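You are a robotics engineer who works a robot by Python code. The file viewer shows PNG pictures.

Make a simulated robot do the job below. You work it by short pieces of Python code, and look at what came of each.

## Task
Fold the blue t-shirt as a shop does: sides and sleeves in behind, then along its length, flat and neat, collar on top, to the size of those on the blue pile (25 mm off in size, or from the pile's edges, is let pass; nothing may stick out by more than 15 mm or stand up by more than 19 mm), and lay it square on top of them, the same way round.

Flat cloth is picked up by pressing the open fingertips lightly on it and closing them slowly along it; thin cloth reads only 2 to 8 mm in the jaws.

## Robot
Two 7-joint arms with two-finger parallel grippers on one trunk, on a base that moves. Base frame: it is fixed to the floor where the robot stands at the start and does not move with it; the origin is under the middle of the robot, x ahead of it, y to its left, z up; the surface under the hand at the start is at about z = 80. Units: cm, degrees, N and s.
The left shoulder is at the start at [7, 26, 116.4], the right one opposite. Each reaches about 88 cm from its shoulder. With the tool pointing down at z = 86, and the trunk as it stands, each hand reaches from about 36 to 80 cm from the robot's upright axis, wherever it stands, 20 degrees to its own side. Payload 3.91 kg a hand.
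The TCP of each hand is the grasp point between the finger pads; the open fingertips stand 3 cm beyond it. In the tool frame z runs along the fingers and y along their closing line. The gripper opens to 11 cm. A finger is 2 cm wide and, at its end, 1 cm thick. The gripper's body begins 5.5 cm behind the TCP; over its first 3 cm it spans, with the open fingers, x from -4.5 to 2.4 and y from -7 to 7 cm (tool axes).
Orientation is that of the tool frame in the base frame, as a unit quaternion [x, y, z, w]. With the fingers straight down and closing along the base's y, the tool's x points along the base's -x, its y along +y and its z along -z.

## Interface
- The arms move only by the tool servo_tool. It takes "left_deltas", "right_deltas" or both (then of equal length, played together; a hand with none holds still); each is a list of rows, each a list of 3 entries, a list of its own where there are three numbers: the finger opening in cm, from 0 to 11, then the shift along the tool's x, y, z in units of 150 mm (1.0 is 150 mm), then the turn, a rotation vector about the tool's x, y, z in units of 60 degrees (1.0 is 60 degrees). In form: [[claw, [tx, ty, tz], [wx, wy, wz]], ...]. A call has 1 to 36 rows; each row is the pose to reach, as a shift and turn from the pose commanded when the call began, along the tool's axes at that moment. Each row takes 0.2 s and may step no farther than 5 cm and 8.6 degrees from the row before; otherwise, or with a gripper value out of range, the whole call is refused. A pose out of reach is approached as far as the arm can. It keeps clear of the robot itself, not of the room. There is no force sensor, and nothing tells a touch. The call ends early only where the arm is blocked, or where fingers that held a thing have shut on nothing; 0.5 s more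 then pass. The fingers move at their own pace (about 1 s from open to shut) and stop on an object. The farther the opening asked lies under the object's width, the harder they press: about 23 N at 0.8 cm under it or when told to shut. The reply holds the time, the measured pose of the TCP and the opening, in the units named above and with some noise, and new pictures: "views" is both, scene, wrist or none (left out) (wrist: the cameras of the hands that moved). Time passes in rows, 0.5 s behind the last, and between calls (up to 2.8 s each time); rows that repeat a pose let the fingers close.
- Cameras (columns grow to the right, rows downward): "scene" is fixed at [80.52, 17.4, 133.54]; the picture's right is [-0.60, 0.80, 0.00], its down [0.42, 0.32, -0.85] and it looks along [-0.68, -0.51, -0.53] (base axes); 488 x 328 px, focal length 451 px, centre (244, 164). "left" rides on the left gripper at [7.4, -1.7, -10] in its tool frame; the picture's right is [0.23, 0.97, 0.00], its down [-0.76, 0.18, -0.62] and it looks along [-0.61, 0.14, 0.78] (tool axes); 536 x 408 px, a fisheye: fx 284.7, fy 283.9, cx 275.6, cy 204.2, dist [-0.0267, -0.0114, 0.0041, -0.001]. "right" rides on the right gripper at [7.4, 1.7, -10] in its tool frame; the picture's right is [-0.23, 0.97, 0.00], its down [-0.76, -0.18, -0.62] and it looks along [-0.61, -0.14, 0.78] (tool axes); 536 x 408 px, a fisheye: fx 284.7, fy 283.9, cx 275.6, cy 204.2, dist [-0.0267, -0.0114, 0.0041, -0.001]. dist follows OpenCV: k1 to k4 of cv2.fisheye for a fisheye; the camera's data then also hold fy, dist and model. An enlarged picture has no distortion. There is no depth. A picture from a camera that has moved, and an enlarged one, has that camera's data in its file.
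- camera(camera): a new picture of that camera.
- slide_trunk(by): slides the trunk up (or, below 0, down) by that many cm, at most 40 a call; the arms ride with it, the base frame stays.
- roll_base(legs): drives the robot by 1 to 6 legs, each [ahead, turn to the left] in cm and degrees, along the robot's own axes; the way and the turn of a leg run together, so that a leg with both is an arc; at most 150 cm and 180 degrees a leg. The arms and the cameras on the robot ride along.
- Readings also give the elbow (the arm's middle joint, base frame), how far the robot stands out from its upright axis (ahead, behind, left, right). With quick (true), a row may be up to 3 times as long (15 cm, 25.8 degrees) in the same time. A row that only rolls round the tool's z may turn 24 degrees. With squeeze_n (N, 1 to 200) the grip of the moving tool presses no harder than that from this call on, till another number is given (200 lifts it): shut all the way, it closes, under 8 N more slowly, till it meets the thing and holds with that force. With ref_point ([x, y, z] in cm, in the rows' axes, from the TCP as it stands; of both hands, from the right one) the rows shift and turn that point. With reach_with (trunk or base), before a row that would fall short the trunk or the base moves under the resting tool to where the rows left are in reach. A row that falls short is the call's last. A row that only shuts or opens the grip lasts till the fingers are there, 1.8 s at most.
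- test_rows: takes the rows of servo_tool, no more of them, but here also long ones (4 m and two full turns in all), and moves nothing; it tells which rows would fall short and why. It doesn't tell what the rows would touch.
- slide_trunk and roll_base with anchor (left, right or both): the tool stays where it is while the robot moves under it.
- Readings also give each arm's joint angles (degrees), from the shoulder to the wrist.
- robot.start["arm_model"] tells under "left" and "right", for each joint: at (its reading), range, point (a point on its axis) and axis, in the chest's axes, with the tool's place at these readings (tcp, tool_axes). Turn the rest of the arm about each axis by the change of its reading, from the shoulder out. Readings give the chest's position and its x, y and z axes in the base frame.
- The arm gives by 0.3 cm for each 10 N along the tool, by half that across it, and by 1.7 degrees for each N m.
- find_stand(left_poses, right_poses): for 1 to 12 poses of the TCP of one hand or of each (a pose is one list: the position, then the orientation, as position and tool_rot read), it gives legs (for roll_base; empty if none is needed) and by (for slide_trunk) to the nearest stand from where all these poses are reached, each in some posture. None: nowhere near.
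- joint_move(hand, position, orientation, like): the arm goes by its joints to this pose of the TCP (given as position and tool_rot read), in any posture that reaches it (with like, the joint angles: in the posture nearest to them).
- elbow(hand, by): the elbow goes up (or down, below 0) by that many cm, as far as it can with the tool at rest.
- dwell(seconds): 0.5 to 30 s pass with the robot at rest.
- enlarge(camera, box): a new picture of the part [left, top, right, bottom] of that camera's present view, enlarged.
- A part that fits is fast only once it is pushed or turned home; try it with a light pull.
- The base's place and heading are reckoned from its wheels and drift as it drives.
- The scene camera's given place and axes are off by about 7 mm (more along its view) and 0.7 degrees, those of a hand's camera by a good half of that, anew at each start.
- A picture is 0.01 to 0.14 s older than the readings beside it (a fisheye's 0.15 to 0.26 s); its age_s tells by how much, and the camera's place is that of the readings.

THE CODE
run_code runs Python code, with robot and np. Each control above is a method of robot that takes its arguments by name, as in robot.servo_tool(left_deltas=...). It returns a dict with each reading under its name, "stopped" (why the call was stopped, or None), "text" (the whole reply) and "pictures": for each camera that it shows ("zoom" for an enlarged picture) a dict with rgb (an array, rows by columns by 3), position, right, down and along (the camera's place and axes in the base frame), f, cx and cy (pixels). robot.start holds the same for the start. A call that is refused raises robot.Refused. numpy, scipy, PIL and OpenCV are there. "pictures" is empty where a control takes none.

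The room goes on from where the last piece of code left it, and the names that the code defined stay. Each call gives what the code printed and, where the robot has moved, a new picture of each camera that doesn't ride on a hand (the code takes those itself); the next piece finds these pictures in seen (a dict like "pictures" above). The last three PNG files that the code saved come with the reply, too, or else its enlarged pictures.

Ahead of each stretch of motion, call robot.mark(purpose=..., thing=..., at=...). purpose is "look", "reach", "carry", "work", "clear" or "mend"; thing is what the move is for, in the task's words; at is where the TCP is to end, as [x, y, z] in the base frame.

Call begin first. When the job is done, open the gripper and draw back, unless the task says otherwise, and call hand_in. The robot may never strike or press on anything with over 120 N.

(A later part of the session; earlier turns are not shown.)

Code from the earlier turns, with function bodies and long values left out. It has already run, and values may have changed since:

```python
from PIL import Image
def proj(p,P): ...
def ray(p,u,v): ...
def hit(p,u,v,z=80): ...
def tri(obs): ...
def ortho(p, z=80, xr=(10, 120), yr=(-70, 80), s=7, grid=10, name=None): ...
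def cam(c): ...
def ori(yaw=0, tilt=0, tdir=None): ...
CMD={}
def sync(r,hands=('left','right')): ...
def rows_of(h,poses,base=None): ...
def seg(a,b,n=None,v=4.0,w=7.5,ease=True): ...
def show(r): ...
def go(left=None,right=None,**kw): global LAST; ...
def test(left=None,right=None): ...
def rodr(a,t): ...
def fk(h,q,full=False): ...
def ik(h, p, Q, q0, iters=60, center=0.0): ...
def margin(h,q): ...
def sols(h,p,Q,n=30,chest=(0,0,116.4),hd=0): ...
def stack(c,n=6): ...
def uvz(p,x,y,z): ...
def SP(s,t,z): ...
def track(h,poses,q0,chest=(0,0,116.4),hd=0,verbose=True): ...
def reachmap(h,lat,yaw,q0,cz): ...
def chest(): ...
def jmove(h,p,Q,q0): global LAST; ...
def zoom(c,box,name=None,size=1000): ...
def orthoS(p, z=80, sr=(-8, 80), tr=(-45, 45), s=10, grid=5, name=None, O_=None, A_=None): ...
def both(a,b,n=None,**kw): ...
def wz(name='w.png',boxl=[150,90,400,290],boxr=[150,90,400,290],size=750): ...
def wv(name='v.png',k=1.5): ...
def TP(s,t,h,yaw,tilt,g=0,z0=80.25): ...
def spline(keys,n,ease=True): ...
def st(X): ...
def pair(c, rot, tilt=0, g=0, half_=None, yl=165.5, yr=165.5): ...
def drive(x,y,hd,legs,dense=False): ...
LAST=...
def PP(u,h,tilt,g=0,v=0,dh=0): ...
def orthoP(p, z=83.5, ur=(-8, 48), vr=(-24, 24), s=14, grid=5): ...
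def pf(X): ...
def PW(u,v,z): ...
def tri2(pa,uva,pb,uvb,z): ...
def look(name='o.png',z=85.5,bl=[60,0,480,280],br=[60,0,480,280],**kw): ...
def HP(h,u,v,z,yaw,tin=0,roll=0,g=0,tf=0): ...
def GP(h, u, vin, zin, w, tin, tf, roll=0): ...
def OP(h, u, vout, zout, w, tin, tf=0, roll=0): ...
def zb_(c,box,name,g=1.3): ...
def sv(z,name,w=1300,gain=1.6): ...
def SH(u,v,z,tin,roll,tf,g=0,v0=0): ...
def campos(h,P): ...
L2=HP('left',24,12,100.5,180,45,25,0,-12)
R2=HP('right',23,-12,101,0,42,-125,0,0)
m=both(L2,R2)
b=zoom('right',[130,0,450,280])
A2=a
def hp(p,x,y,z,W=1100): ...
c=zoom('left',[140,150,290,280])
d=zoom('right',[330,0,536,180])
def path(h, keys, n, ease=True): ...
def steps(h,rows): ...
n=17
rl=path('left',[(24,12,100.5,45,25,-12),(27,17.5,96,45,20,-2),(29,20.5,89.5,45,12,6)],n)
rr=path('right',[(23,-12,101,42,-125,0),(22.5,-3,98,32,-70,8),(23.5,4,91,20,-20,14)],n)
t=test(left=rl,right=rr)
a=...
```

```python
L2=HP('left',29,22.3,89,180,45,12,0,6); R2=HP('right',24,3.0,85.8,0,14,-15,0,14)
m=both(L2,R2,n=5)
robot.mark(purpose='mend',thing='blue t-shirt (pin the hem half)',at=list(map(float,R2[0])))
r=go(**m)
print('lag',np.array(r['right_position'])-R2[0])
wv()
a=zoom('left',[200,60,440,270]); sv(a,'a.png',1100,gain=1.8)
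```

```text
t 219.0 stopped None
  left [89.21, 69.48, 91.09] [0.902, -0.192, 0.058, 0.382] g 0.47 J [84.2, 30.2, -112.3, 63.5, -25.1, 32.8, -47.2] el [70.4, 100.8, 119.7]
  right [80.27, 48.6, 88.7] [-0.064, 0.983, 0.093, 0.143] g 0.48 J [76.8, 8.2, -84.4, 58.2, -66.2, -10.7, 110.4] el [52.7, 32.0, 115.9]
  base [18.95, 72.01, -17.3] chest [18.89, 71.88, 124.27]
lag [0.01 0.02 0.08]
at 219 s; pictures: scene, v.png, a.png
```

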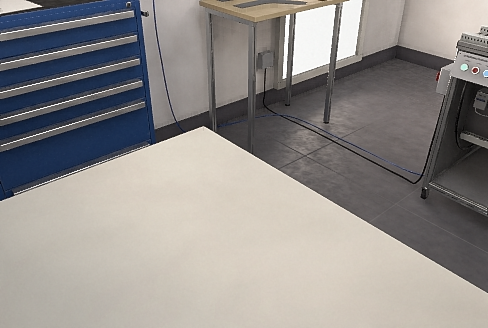

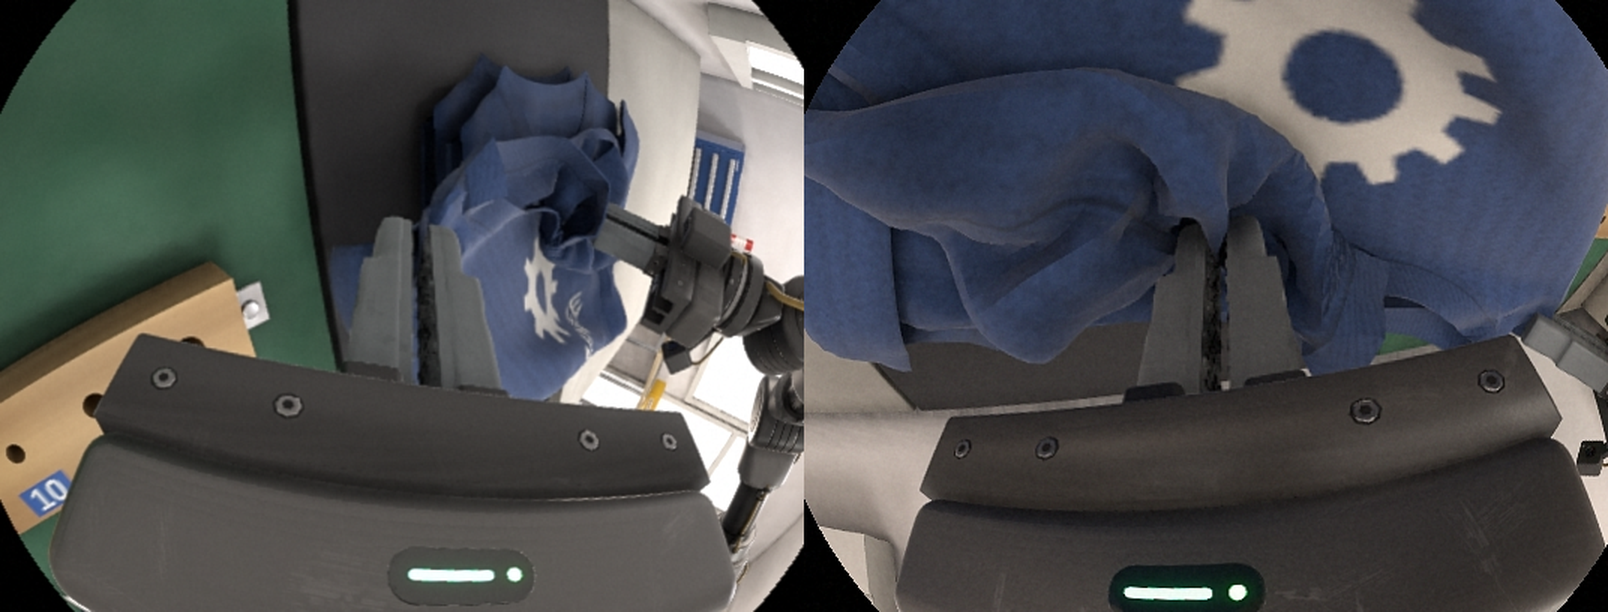

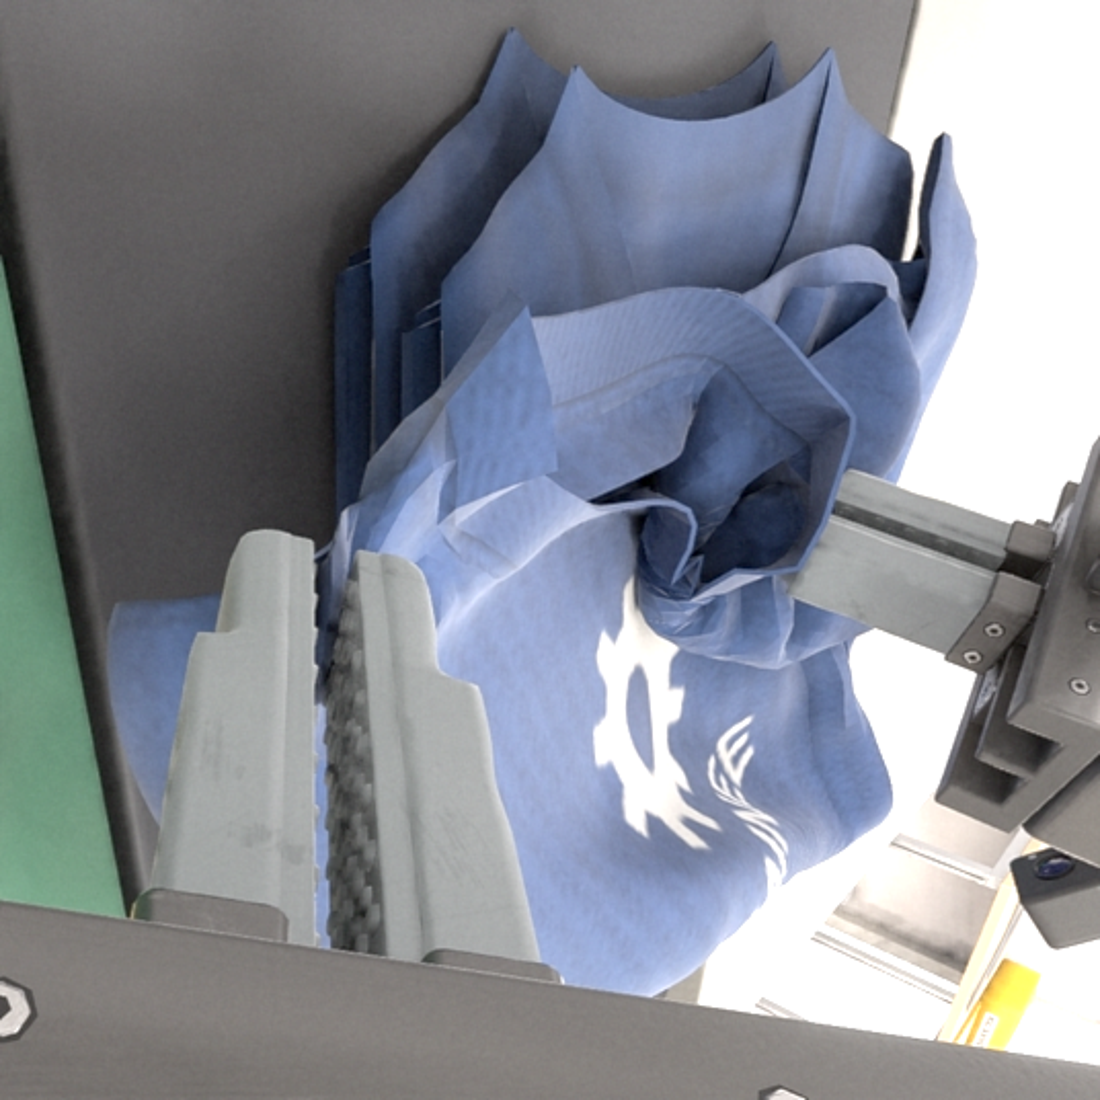

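```python
R2=HP('right',24,3.0,84.7,0,14,-15,0,14)
r=go(right=seg(CMD['right'],R2,n=3))
lag=np.array(r['right_position'])-R2[0]; print('lag',lag)
if lag[2]<0.3:
    R2=HP('right',24,3.0,84.2,0,14,-15,0,14)
    r=go(right=seg(CMD['right'],R2,n=1)); lag=np.array(r['right_position'])-R2[0]; print('lag',lag)
if lag[2]>=0.3:
    L2=HP('left',29,25.2,91,180,45,12,0,0)
    robot.mark(purpose='mend',thing='blue t-shirt (free the hem corner)',at=list(map(float,L2[0])))
    r=go(left=seg(CMD['left'],L2,n=5),squeeze_n=3)
    print('lag',np.array(r['left_position'])-L2[0])
wv()
a=zoom('left',[200,60,440,270]); sv(a,'a.png',1100,gain=1.8)
```

```text
t 220.2 stopped None
  left [89.16, 69.5, 91.14] [0.902, -0.192, 0.058, 0.383] g 0.47 J [84.2, 30.2, -112.3, 63.5, -25.1, 32.8, -47.2] el [70.4, 100.8, 119.7]
  right [80.31, 48.64, 88.02] [-0.062, 0.983, 0.094, 0.146] g 0.5 J [76.1, 8.1, -84.5, 57.5, -65.2, -10.9, 109.8] el [52.6, 32.1, 115.4]
  base [18.95, 72.01, -17.3] chest [18.82, 71.92, 124.28]
lag [0.05 0.06 0.5 ]
t 222.2 stopped stopped in row 5 (left hand): the held thing left the tool; the commanded pose is now the measured one
  left [89.84, 72.41, 93.15] [0.907, -0.168, 0.01, 0.385] g 0.0 J [86.8, 31.1, -113.5, 59.9, -29.7, 41.6, -45.6] el [70.4, 101.3, 121.2]
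  right [80.34, 48.62, 88.17] [-0.061, 0.983, 0.094, 0.147] g 0.5 J [76.1, 8.3, -84.3, 58.1, -65.3, -11.1, 110.1] el [52.6, 32.0, 115.5]
  base [18.95, 72.01, -17.3] chest [18.89, 71.91, 124.26]
clock: 222.2
left_position: [89.84, 72.41, 93.15]
left_tool_rot: [0.907, -0.168, 0.01, 0.385]
left_grip_width: 0.0
left_joint angles: [86.8, 31.1, -113.5, 59.9, -29.7, 41.6, -45.6]
left_elbow: [70.4, 101.3, 121.2]
right_position: [80.34, 48.62, 88.17]
right_tool_rot: [-0.061, 0.983, 0.094, 0.147]
right_grip_width: 0.5
right_joint angles: [76.1, 8.3, -84.3, 58.1, -65.3, -11.1, 110.1]
right_elbow: [52.6, 32.0, 115.5]
left joints allow a turn about the tool's z of: [150.0, -260.0]
trunk travel left (down, up): [-75.3, 18.7]
robot x, y, heading: [18.95, 72.01, -17.3]
stands out: [77.0, 28.0, 51.0, 36.0]
chest position: [18.89, 71.91, 124.26]
chest axes: [[0.9569, -0.2905, 0.0001], [0.2905, 0.9569, -0.0001], [0.0, 0.0001, 1.0]]
stopped in row 5 (left hand): the held thing left the tool; the commanded pose is now the measured one
lag [-0.09  0.03  0.03]
at 222 s; pictures: scene, v.png, a.png
```

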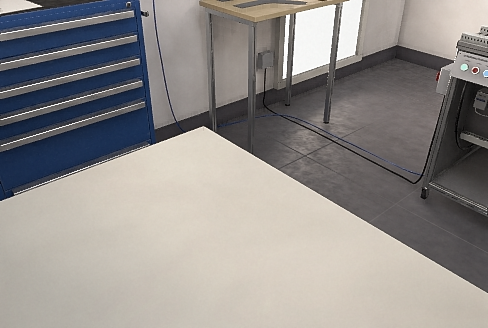

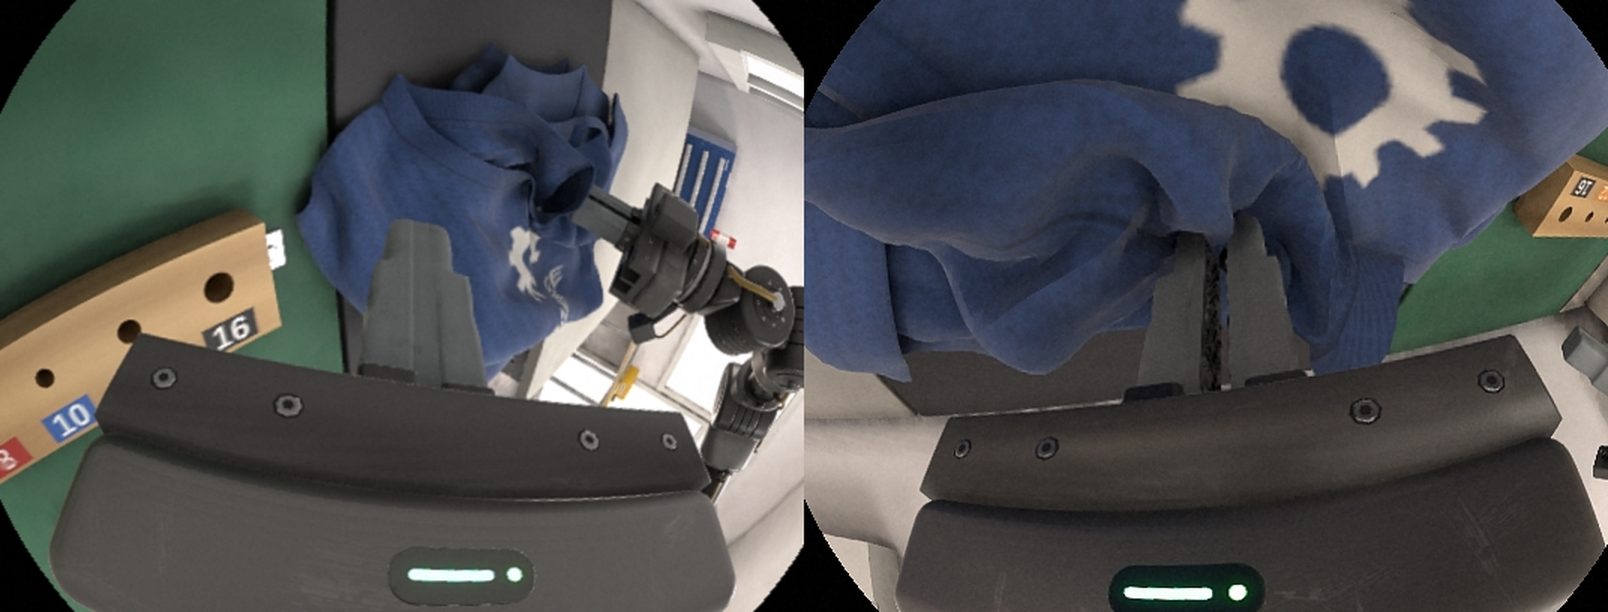

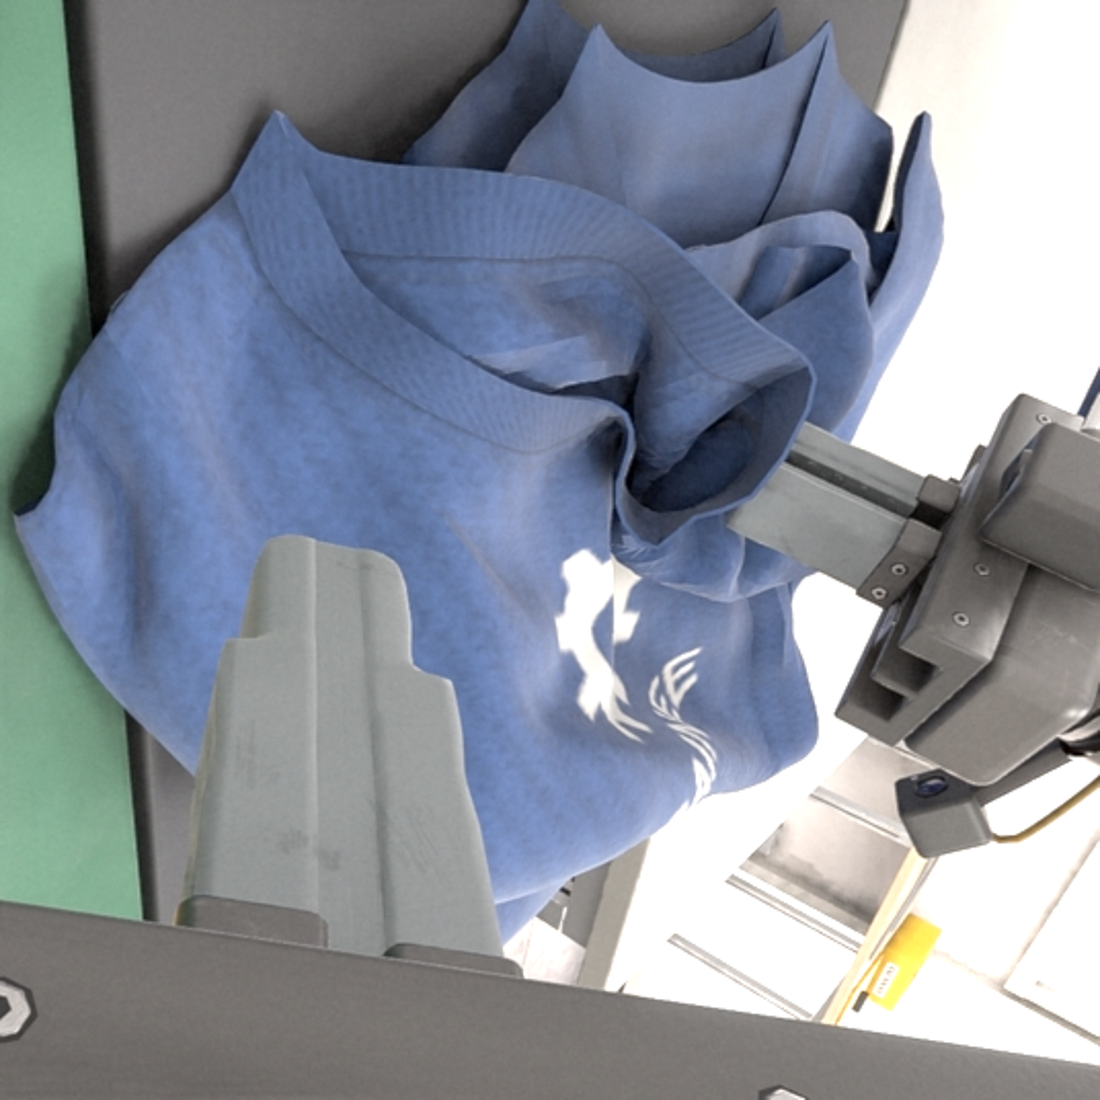

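```python
sync(LAST)
print({h:(pf(CMD[h][0]+CMD[h][1].apply([0,0,3])),CMD[h][2]) for h in CMD})
A3=zoom('left',[170,20,420,270]); 
Image.fromarray(np.clip(orthoP(A3,z=82.5,ur=(10,42),vr=(-6,30),s=28)*1.7,0,255).astype(np.uint8)).save('o.png')
c=zoom('left',[185,50,305,170]); sv(c,'a.png',1000,gain=2.0)
print(pf(A3['position']))
```

```text
{'left': (array([28.9, 25.2, 91. ]), 0.0), 'right': (array([24.1,  3.1, 85.4]), 0.0)}
[ 36.4  34.7 100.1]
at 222 s; pictures: o.png, a.png
```

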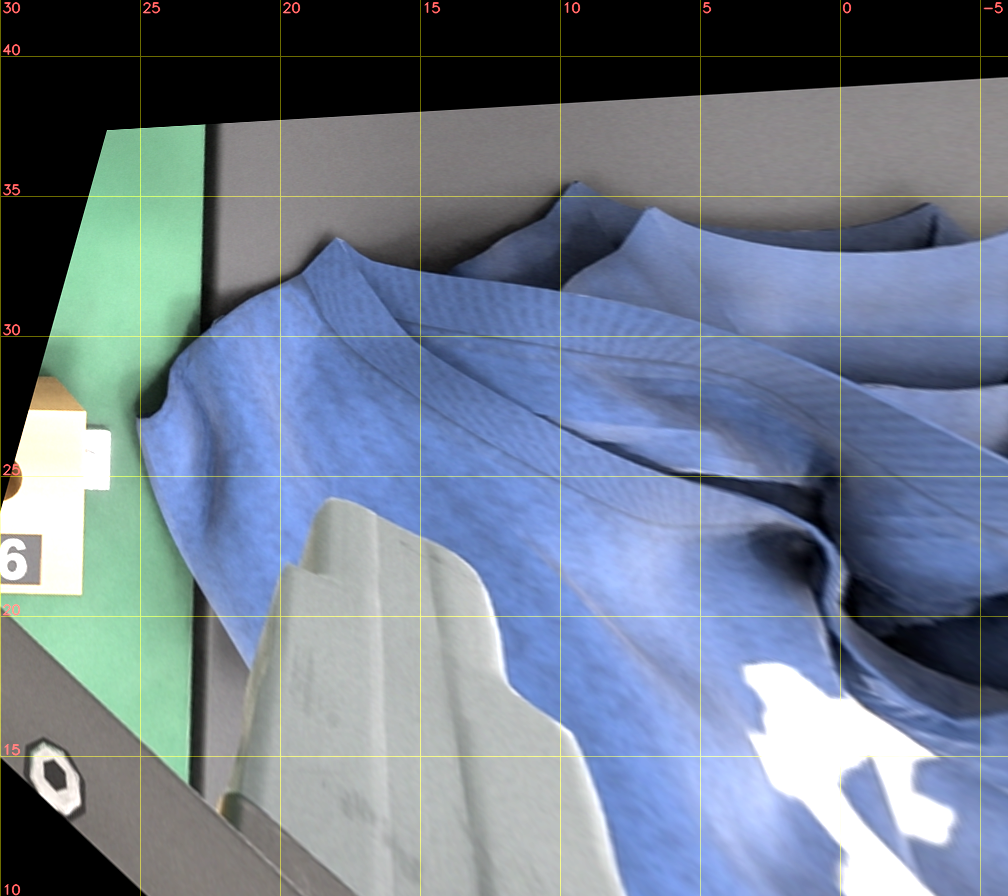

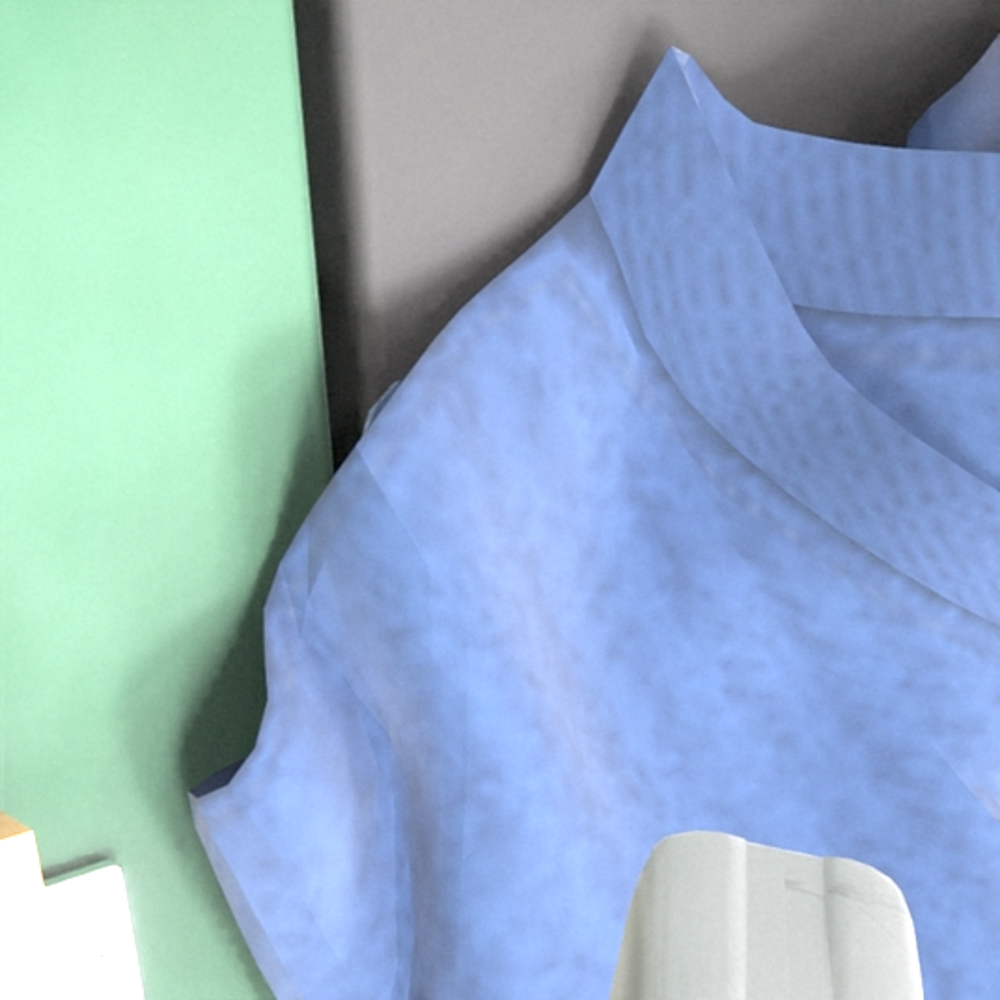

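```python
n=13
rr=path('right',[(24.1,3.1,85.4,14,-15,14),(22,2,94,18,-18,12),(15,-1,106,25,-25,6),(5,-5,102,25,-25,0),(2,-7,93,22,-20,-5)],n+3)
rl=path('left',[(28.9,25.2,91,45,12,0,0),(29,24,95,35,8,3,3),(29,21,98,22,0,8,5)],n+3)
print(steps('left',rl),steps('right',rr))
t=test(left=rl,right=rr)
Lc=cam('left'); print('scene cam in left pic',proj(Lc,np.array([80.52,17.4,133.54])))
if 'every row is in reach' in t['text']:
    robot.mark(purpose='mend',thing='blue t-shirt (uncover the hem corners)',at=list(map(float,rr[-1][0])))
    r=go(left=rl,right=rr,squeeze_n=200)
    wv()
    a=zoom('left',[110,0,480,290]); sv(a,'a.png',1100,gain=1.8)
    Image.fromarray(np.clip(orthoP(a,z=83.5,ur=(-5,42),vr=(-24,30),s=20)*1.7,0,255).astype(np.uint8)).save('o.png')
```

```text
(np.float64(0.73), np.float64(1.8)) (np.float64(3.69), np.float64(2.79))
every row is in reach
scene cam in left pic [609.3  175.13]
t 225.9 stopped None
  left [88.79, 67.3, 100.78] [0.975, -0.092, 0.053, 0.194] g 4.97 J [101.9, 21.3, -115.9, 70.3, -48.9, 21.7, -26.5] el [70.6, 95.1, 130.4]
  right [57.89, 41.62, 95.51] [-0.084, 0.977, 0.197, 0.006] g 0.47 J [87.7, 39.8, -94.8, 111.0, -67.0, 10.3, 135.4] el [41.4, 15.1, 122.8]
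  base [18.95, 72.01, -17.3] chest [18.93, 71.87, 124.27]
at 226 s; pictures: scene, v.png, a.png, o.png
```

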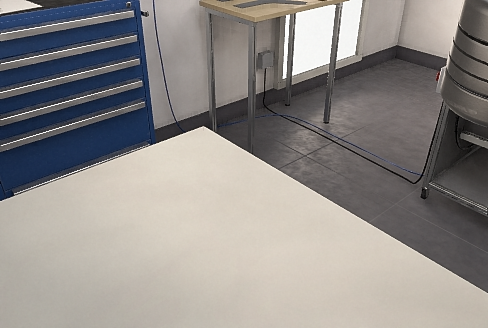

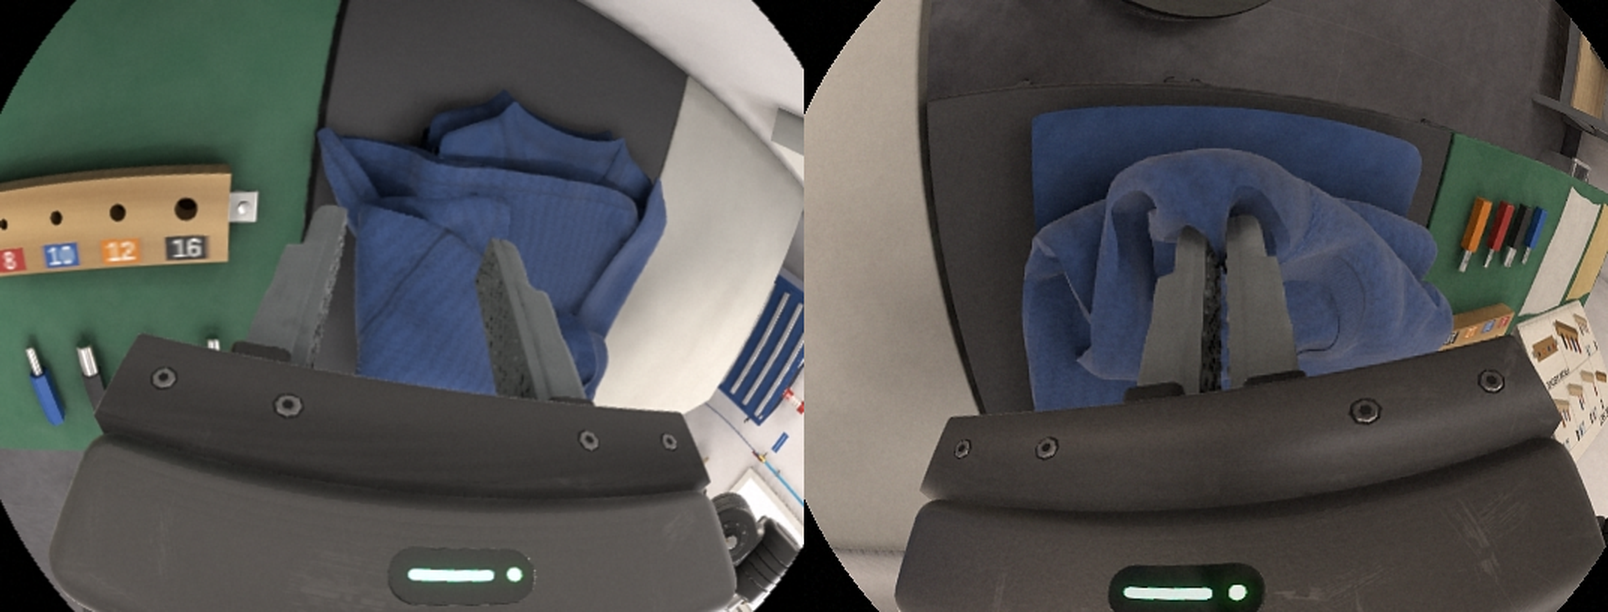

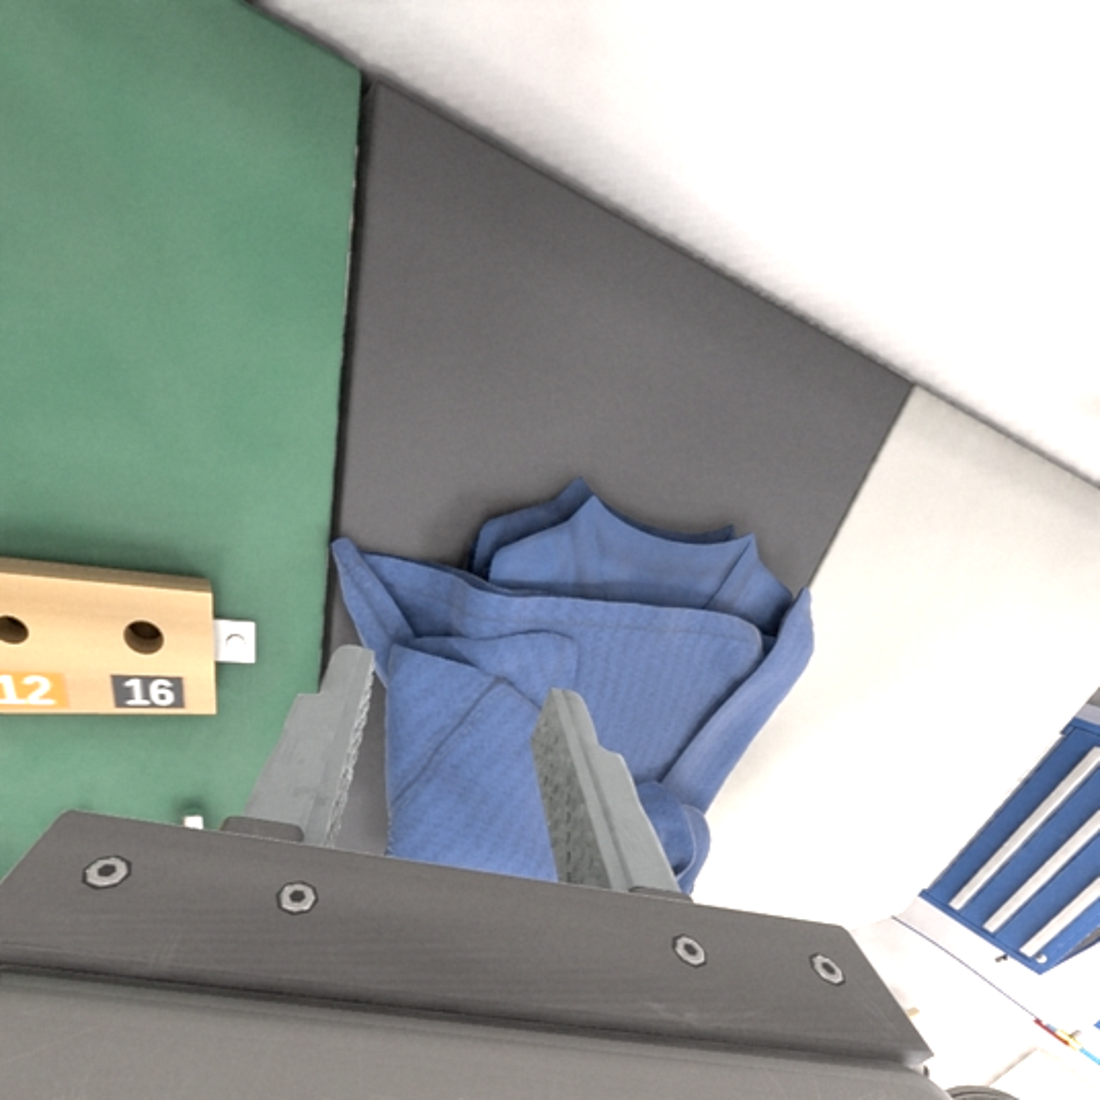

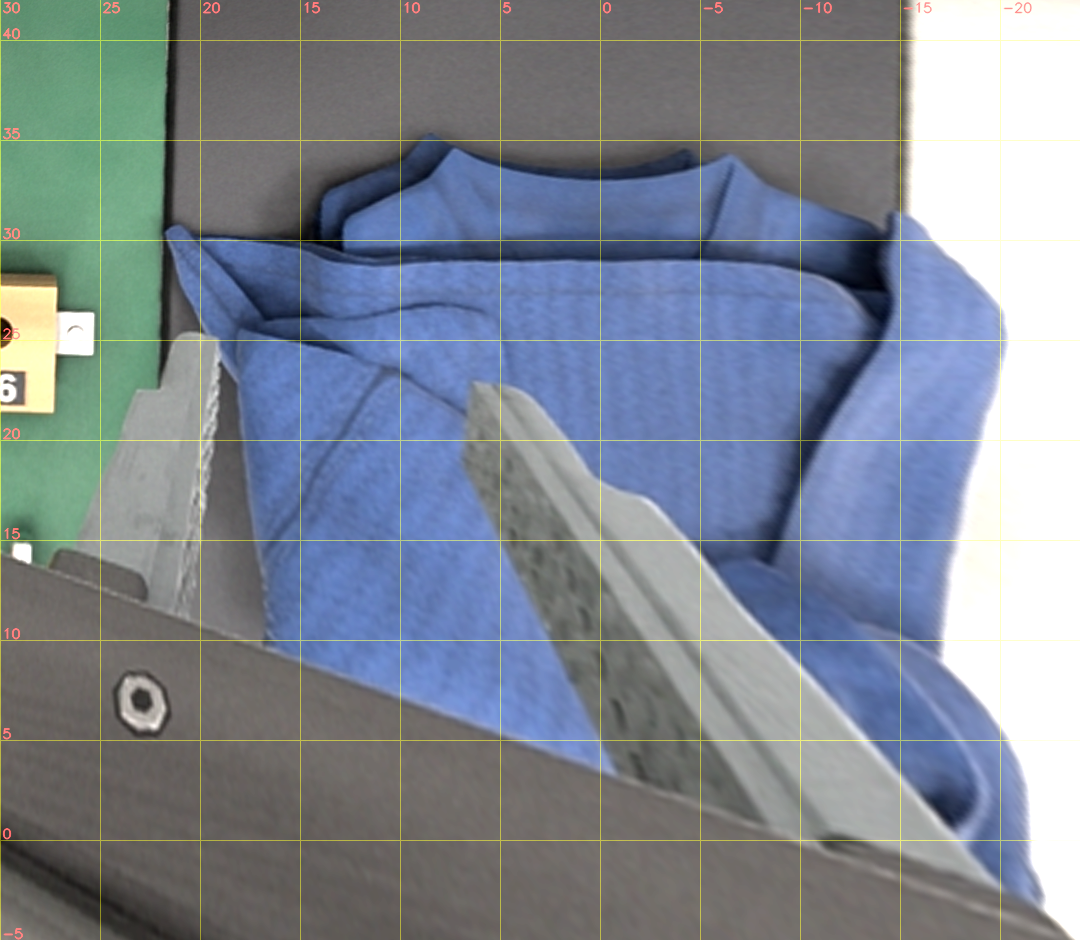

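```python
rr=path('right',[(2,-7,93,22,-20,-5,0),(2.5,-7,91,22,-20,-5,2.5),(3,-7,90.5,22,-20,-5,4.5)],4,ease=False)
rr2=path('right',[(3,-7,90.5,22,-20,-5,4.5),(5,-8,97,22,-15,0,5),(16,-14,100,24,-5,8,5.5),(27,-18,96,26,0,14,6)],11)
rl=[CMD['left']]*4+path('left',[(29,21,98,22,0,8,5),(29.5,20.5,95,15,0,10,5),(30,20,91,10,0,12,5)],11)
rr=rr+rr2
print(steps('left',rl),steps('right',rr))
t=test(left=rl,right=rr)
A4=a
if 'every row is in reach' in t['text']:
    robot.mark(purpose='mend',thing='blue t-shirt (reach for the hem corners)',at=list(map(float,rr[-1][0])))
    r=go(left=rl,right=rr)
    wv()
    a=zoom('left',[150,40,420,290]); sv(a,'a.png',1000,gain=1.8)
    b=zoom('right',[150,40,420,290]); sv(b,'b.png',1000,gain=1.8)
```

```text
(np.float64(0.77), np.float64(1.44)) (np.float64(3.75), np.float64(2.85))
every row is in reach
t 229.9 stopped None
  left [89.23, 65.59, 93.9] [0.986, -0.09, 0.098, 0.096] g 4.97 J [97.1, 11.9, -121.2, 64.3, -50.6, 12.4, -24.9] el [70.5, 88.81, 127.3]
  right [79.93, 26.74, 98.38] [0.051, 0.967, 0.212, 0.135] g 5.98 J [91.4, 24.1, -102.3, 43.8, -62.0, 31.1, 106.6] el [48.6, 22.5, 124.5]
  base [18.95, 72.01, -17.3] chest [18.9, 71.88, 124.28]
at 230 s; pictures: scene, v.png, a.png, b.png
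```

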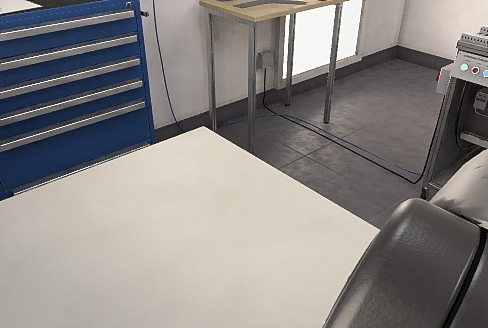

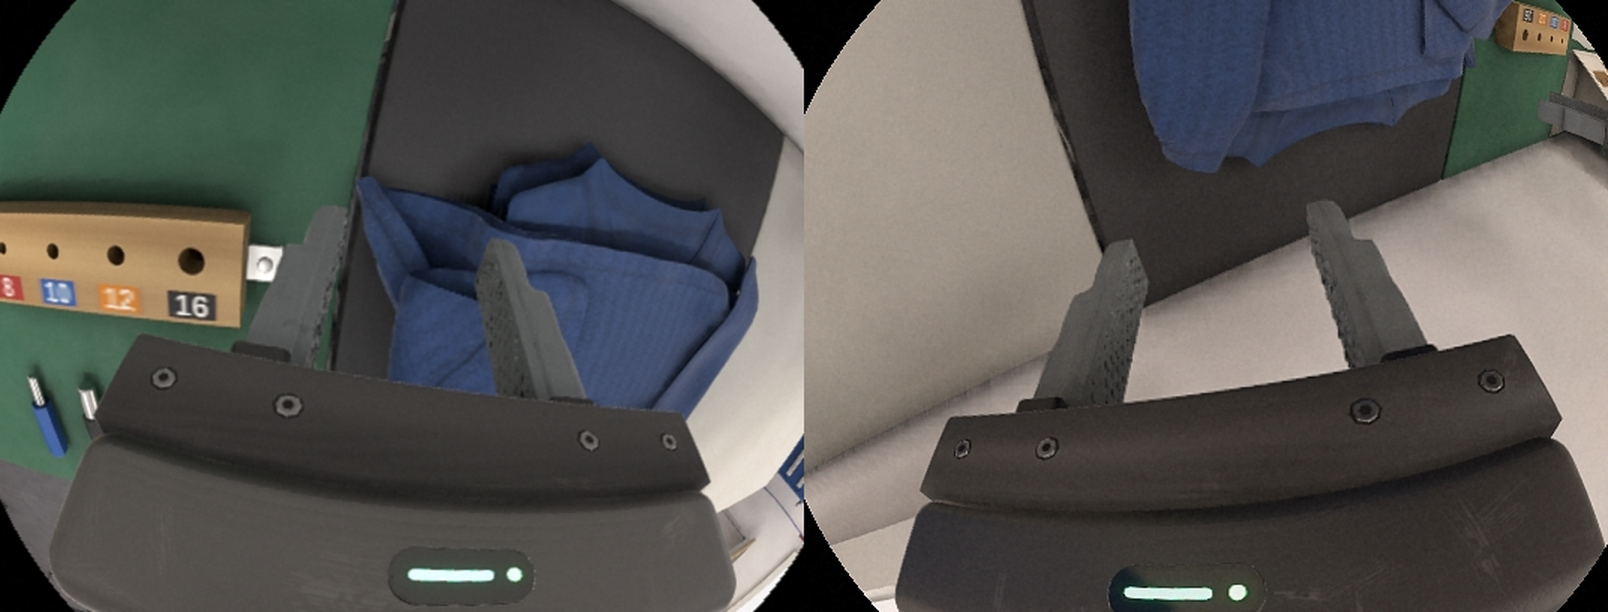

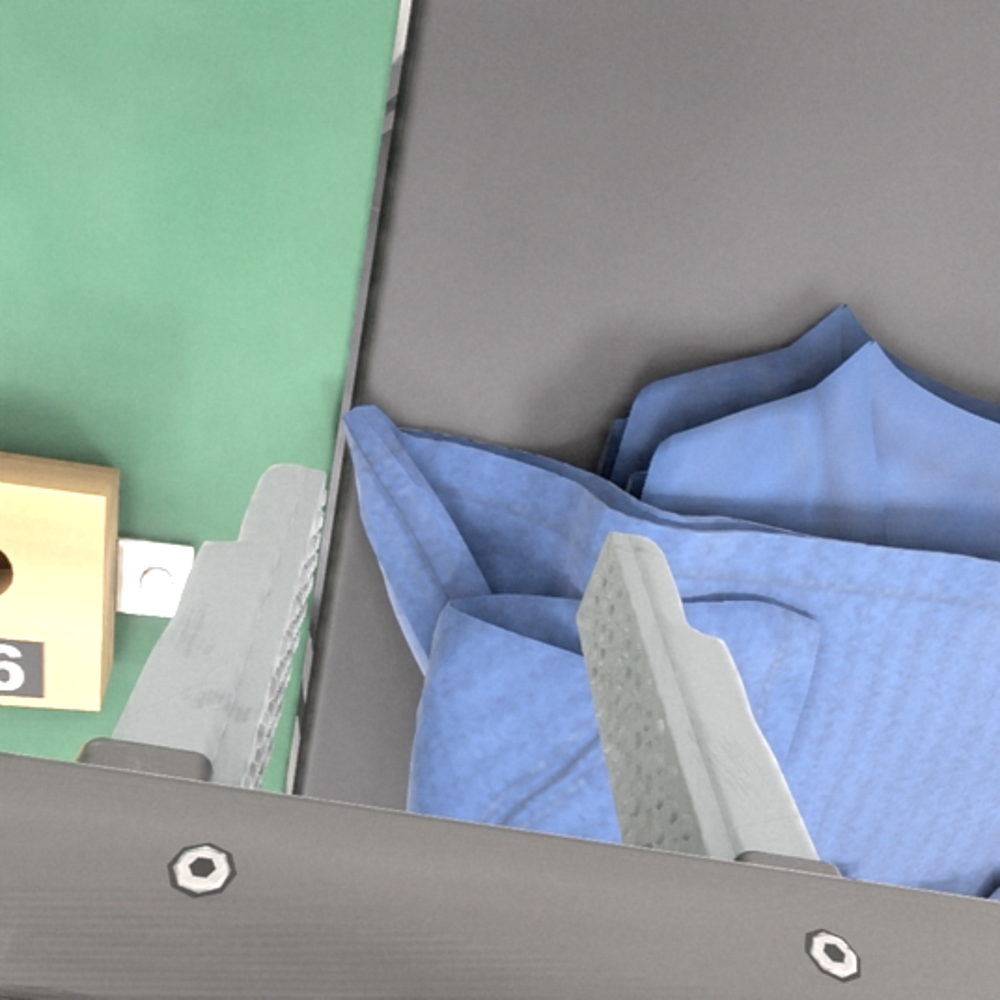

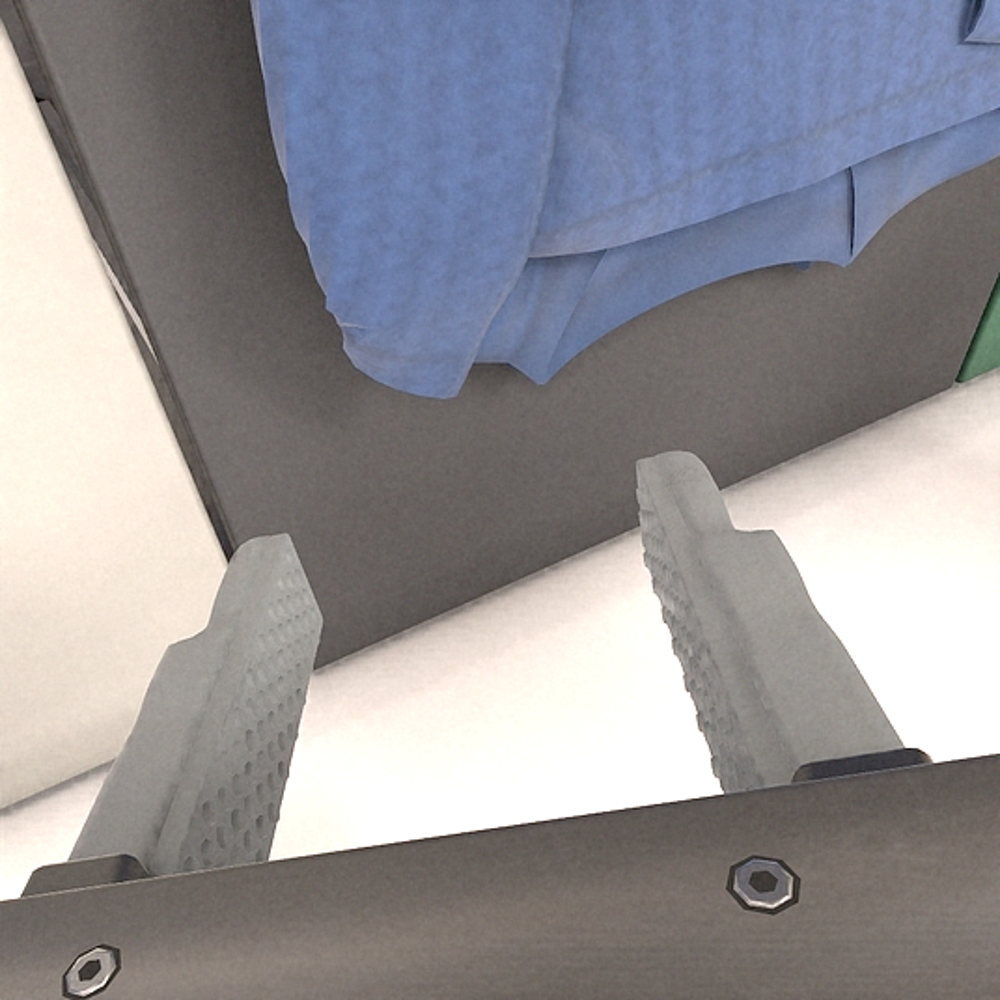

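```python
A5=a;B5=b
def T(*obs):
    o=[(p,x*p['rgb'].shape[1]/W,y*p['rgb'].shape[1]/W) for p,x,y,W in obs]
    X,e=tri(o); return pf(X),np.round(e,2)
c=zoom('left',[440,130,536,260]); sv(c,'a.png',900,gain=1.8)
d=zoom('right',[380,0,500,100]); sv(d,'b.png',900,gain=1.8)
print('right corner',T((A4,806,588,1100),(B5,457,398,1000)))
print('left corner',T((A4,340,540,1100),(A5,355,409,1000)))
print('pile collar tip r',T((A4,750,534,1100),(B5,541,385,1000)))
print('pile collar tip l',T((A4,594,495,1100),(B5,850,265,1000)))
print('left shoulder apex',T((A4,395,645,1100),(A5,450,602,1000)))
```

```text
right corner (array([ 31.6, -12.9,  85. ]), array([[ 1.3, -0.9],
       [ 0. , -3.4]]))
left corner (array([30.4, 20.9, 81.8]), array([[-0.1, -0.6],
       [ 0.2,  1.3]]))
pile collar tip r (array([34.4, -8.2, 82.3]), array([[ 1.7, -1.4],
       [ 0.2, -3.9]]))
pile collar tip l (array([34.7,  6.5, 82.7]), array([[ 0.7, -0.8],
       [ 0.4, -1.6]]))
left shoulder apex (array([24.3, 16.7, 80. ]), array([[-0.3, -0.4],
       [ 0.6,  0.9]]))
at 230 s; pictures: a.png, b.png
```

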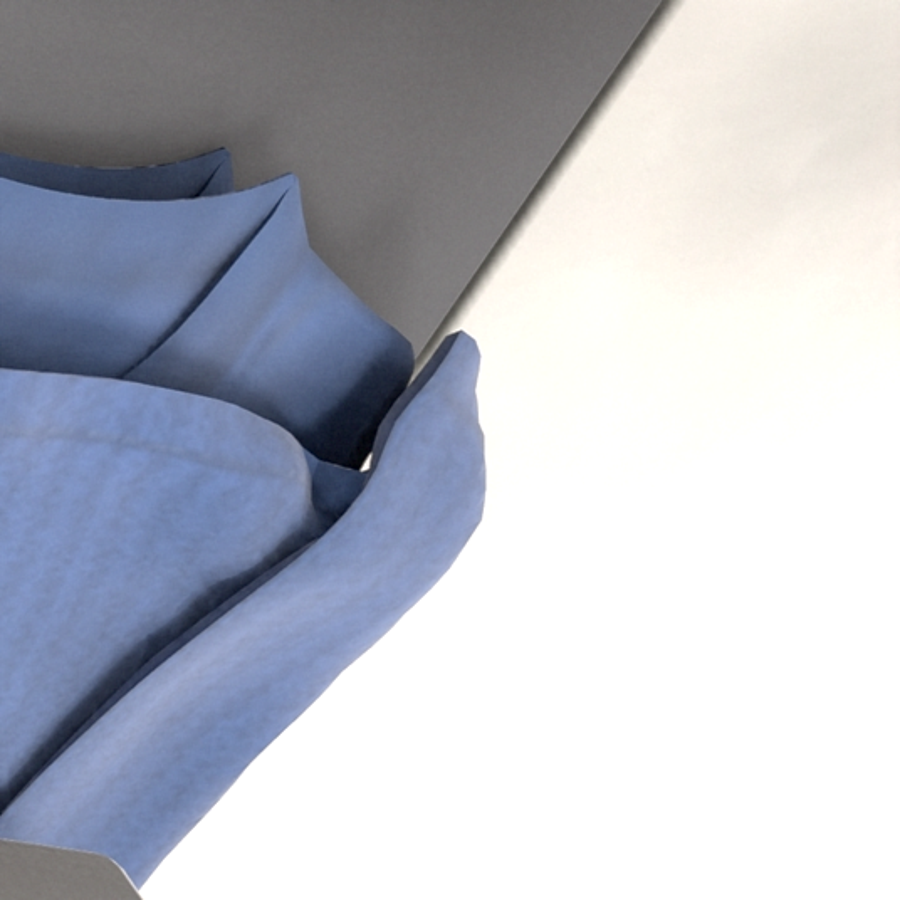

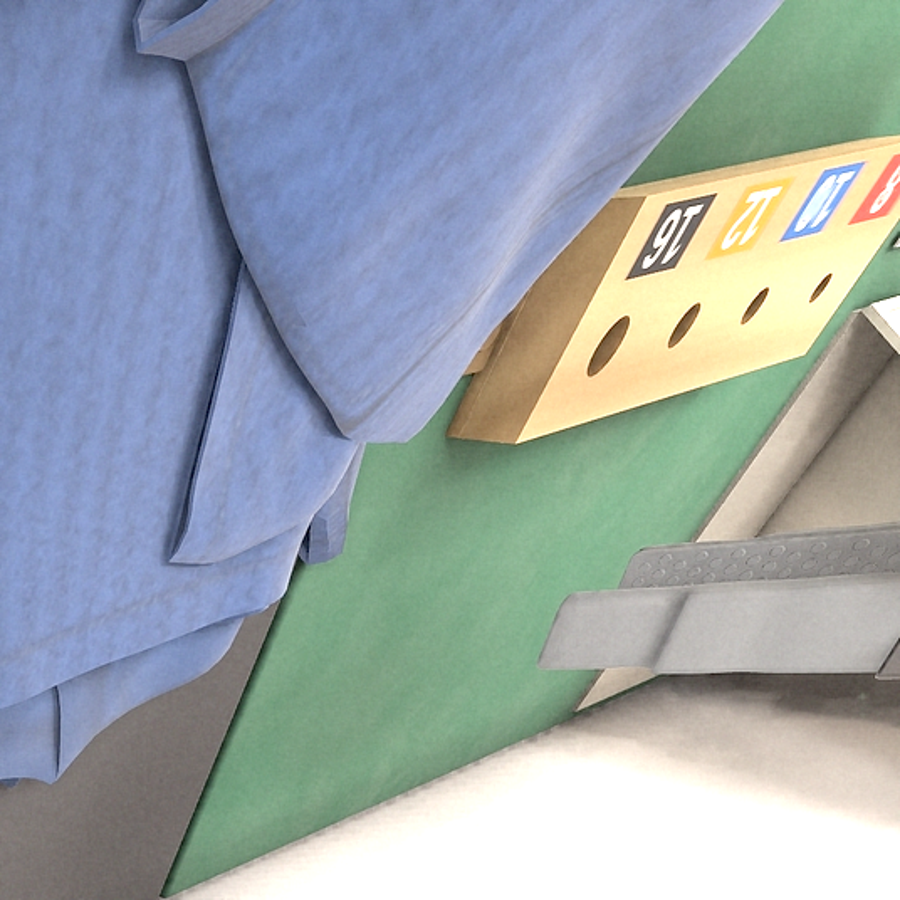

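```python
L2=HP('left',29.0,20.0,84,180,6,0,4.6,12); R2=HP('right',29.0,-15.2,87.5,0,20,0,5.4,14)
m=both(L2,R2)
t=test(**m)
if 'every row is in reach' in t['text']:
    r=go(**m)
    a=zoom('left',[190,90,390,270]); sv(a,'a.png',1000,gain=1.8)
    b=zoom('right',[170,70,390,270]); sv(b,'b.png',1000,gain=1.8)
    c=zoom('left',[440,130,536,260]); sv(c,'c.png',900,gain=1.8)
```

```text
every row is in reach
t 231.0 stopped None
  left [88.25, 65.52, 86.96] [0.99, -0.086, 0.1, 0.059] g 4.67 J [90.4, 7.8, -123.7, 59.2, -49.7, 8.5, -24.9] el [70.1, 86.2, 122.8]
  right [82.31, 29.46, 89.98] [0.059, 0.976, 0.163, 0.134] g 5.38 J [84.0, 14.5, -105.9, 32.6, -55.9, 27.2, 106.8] el [51.6, 27.9, 119.6]
  base [18.95, 72.01, -17.3] chest [18.92, 71.87, 124.29]
at 231 s; pictures: scene, a.png, b.png, c.png
```

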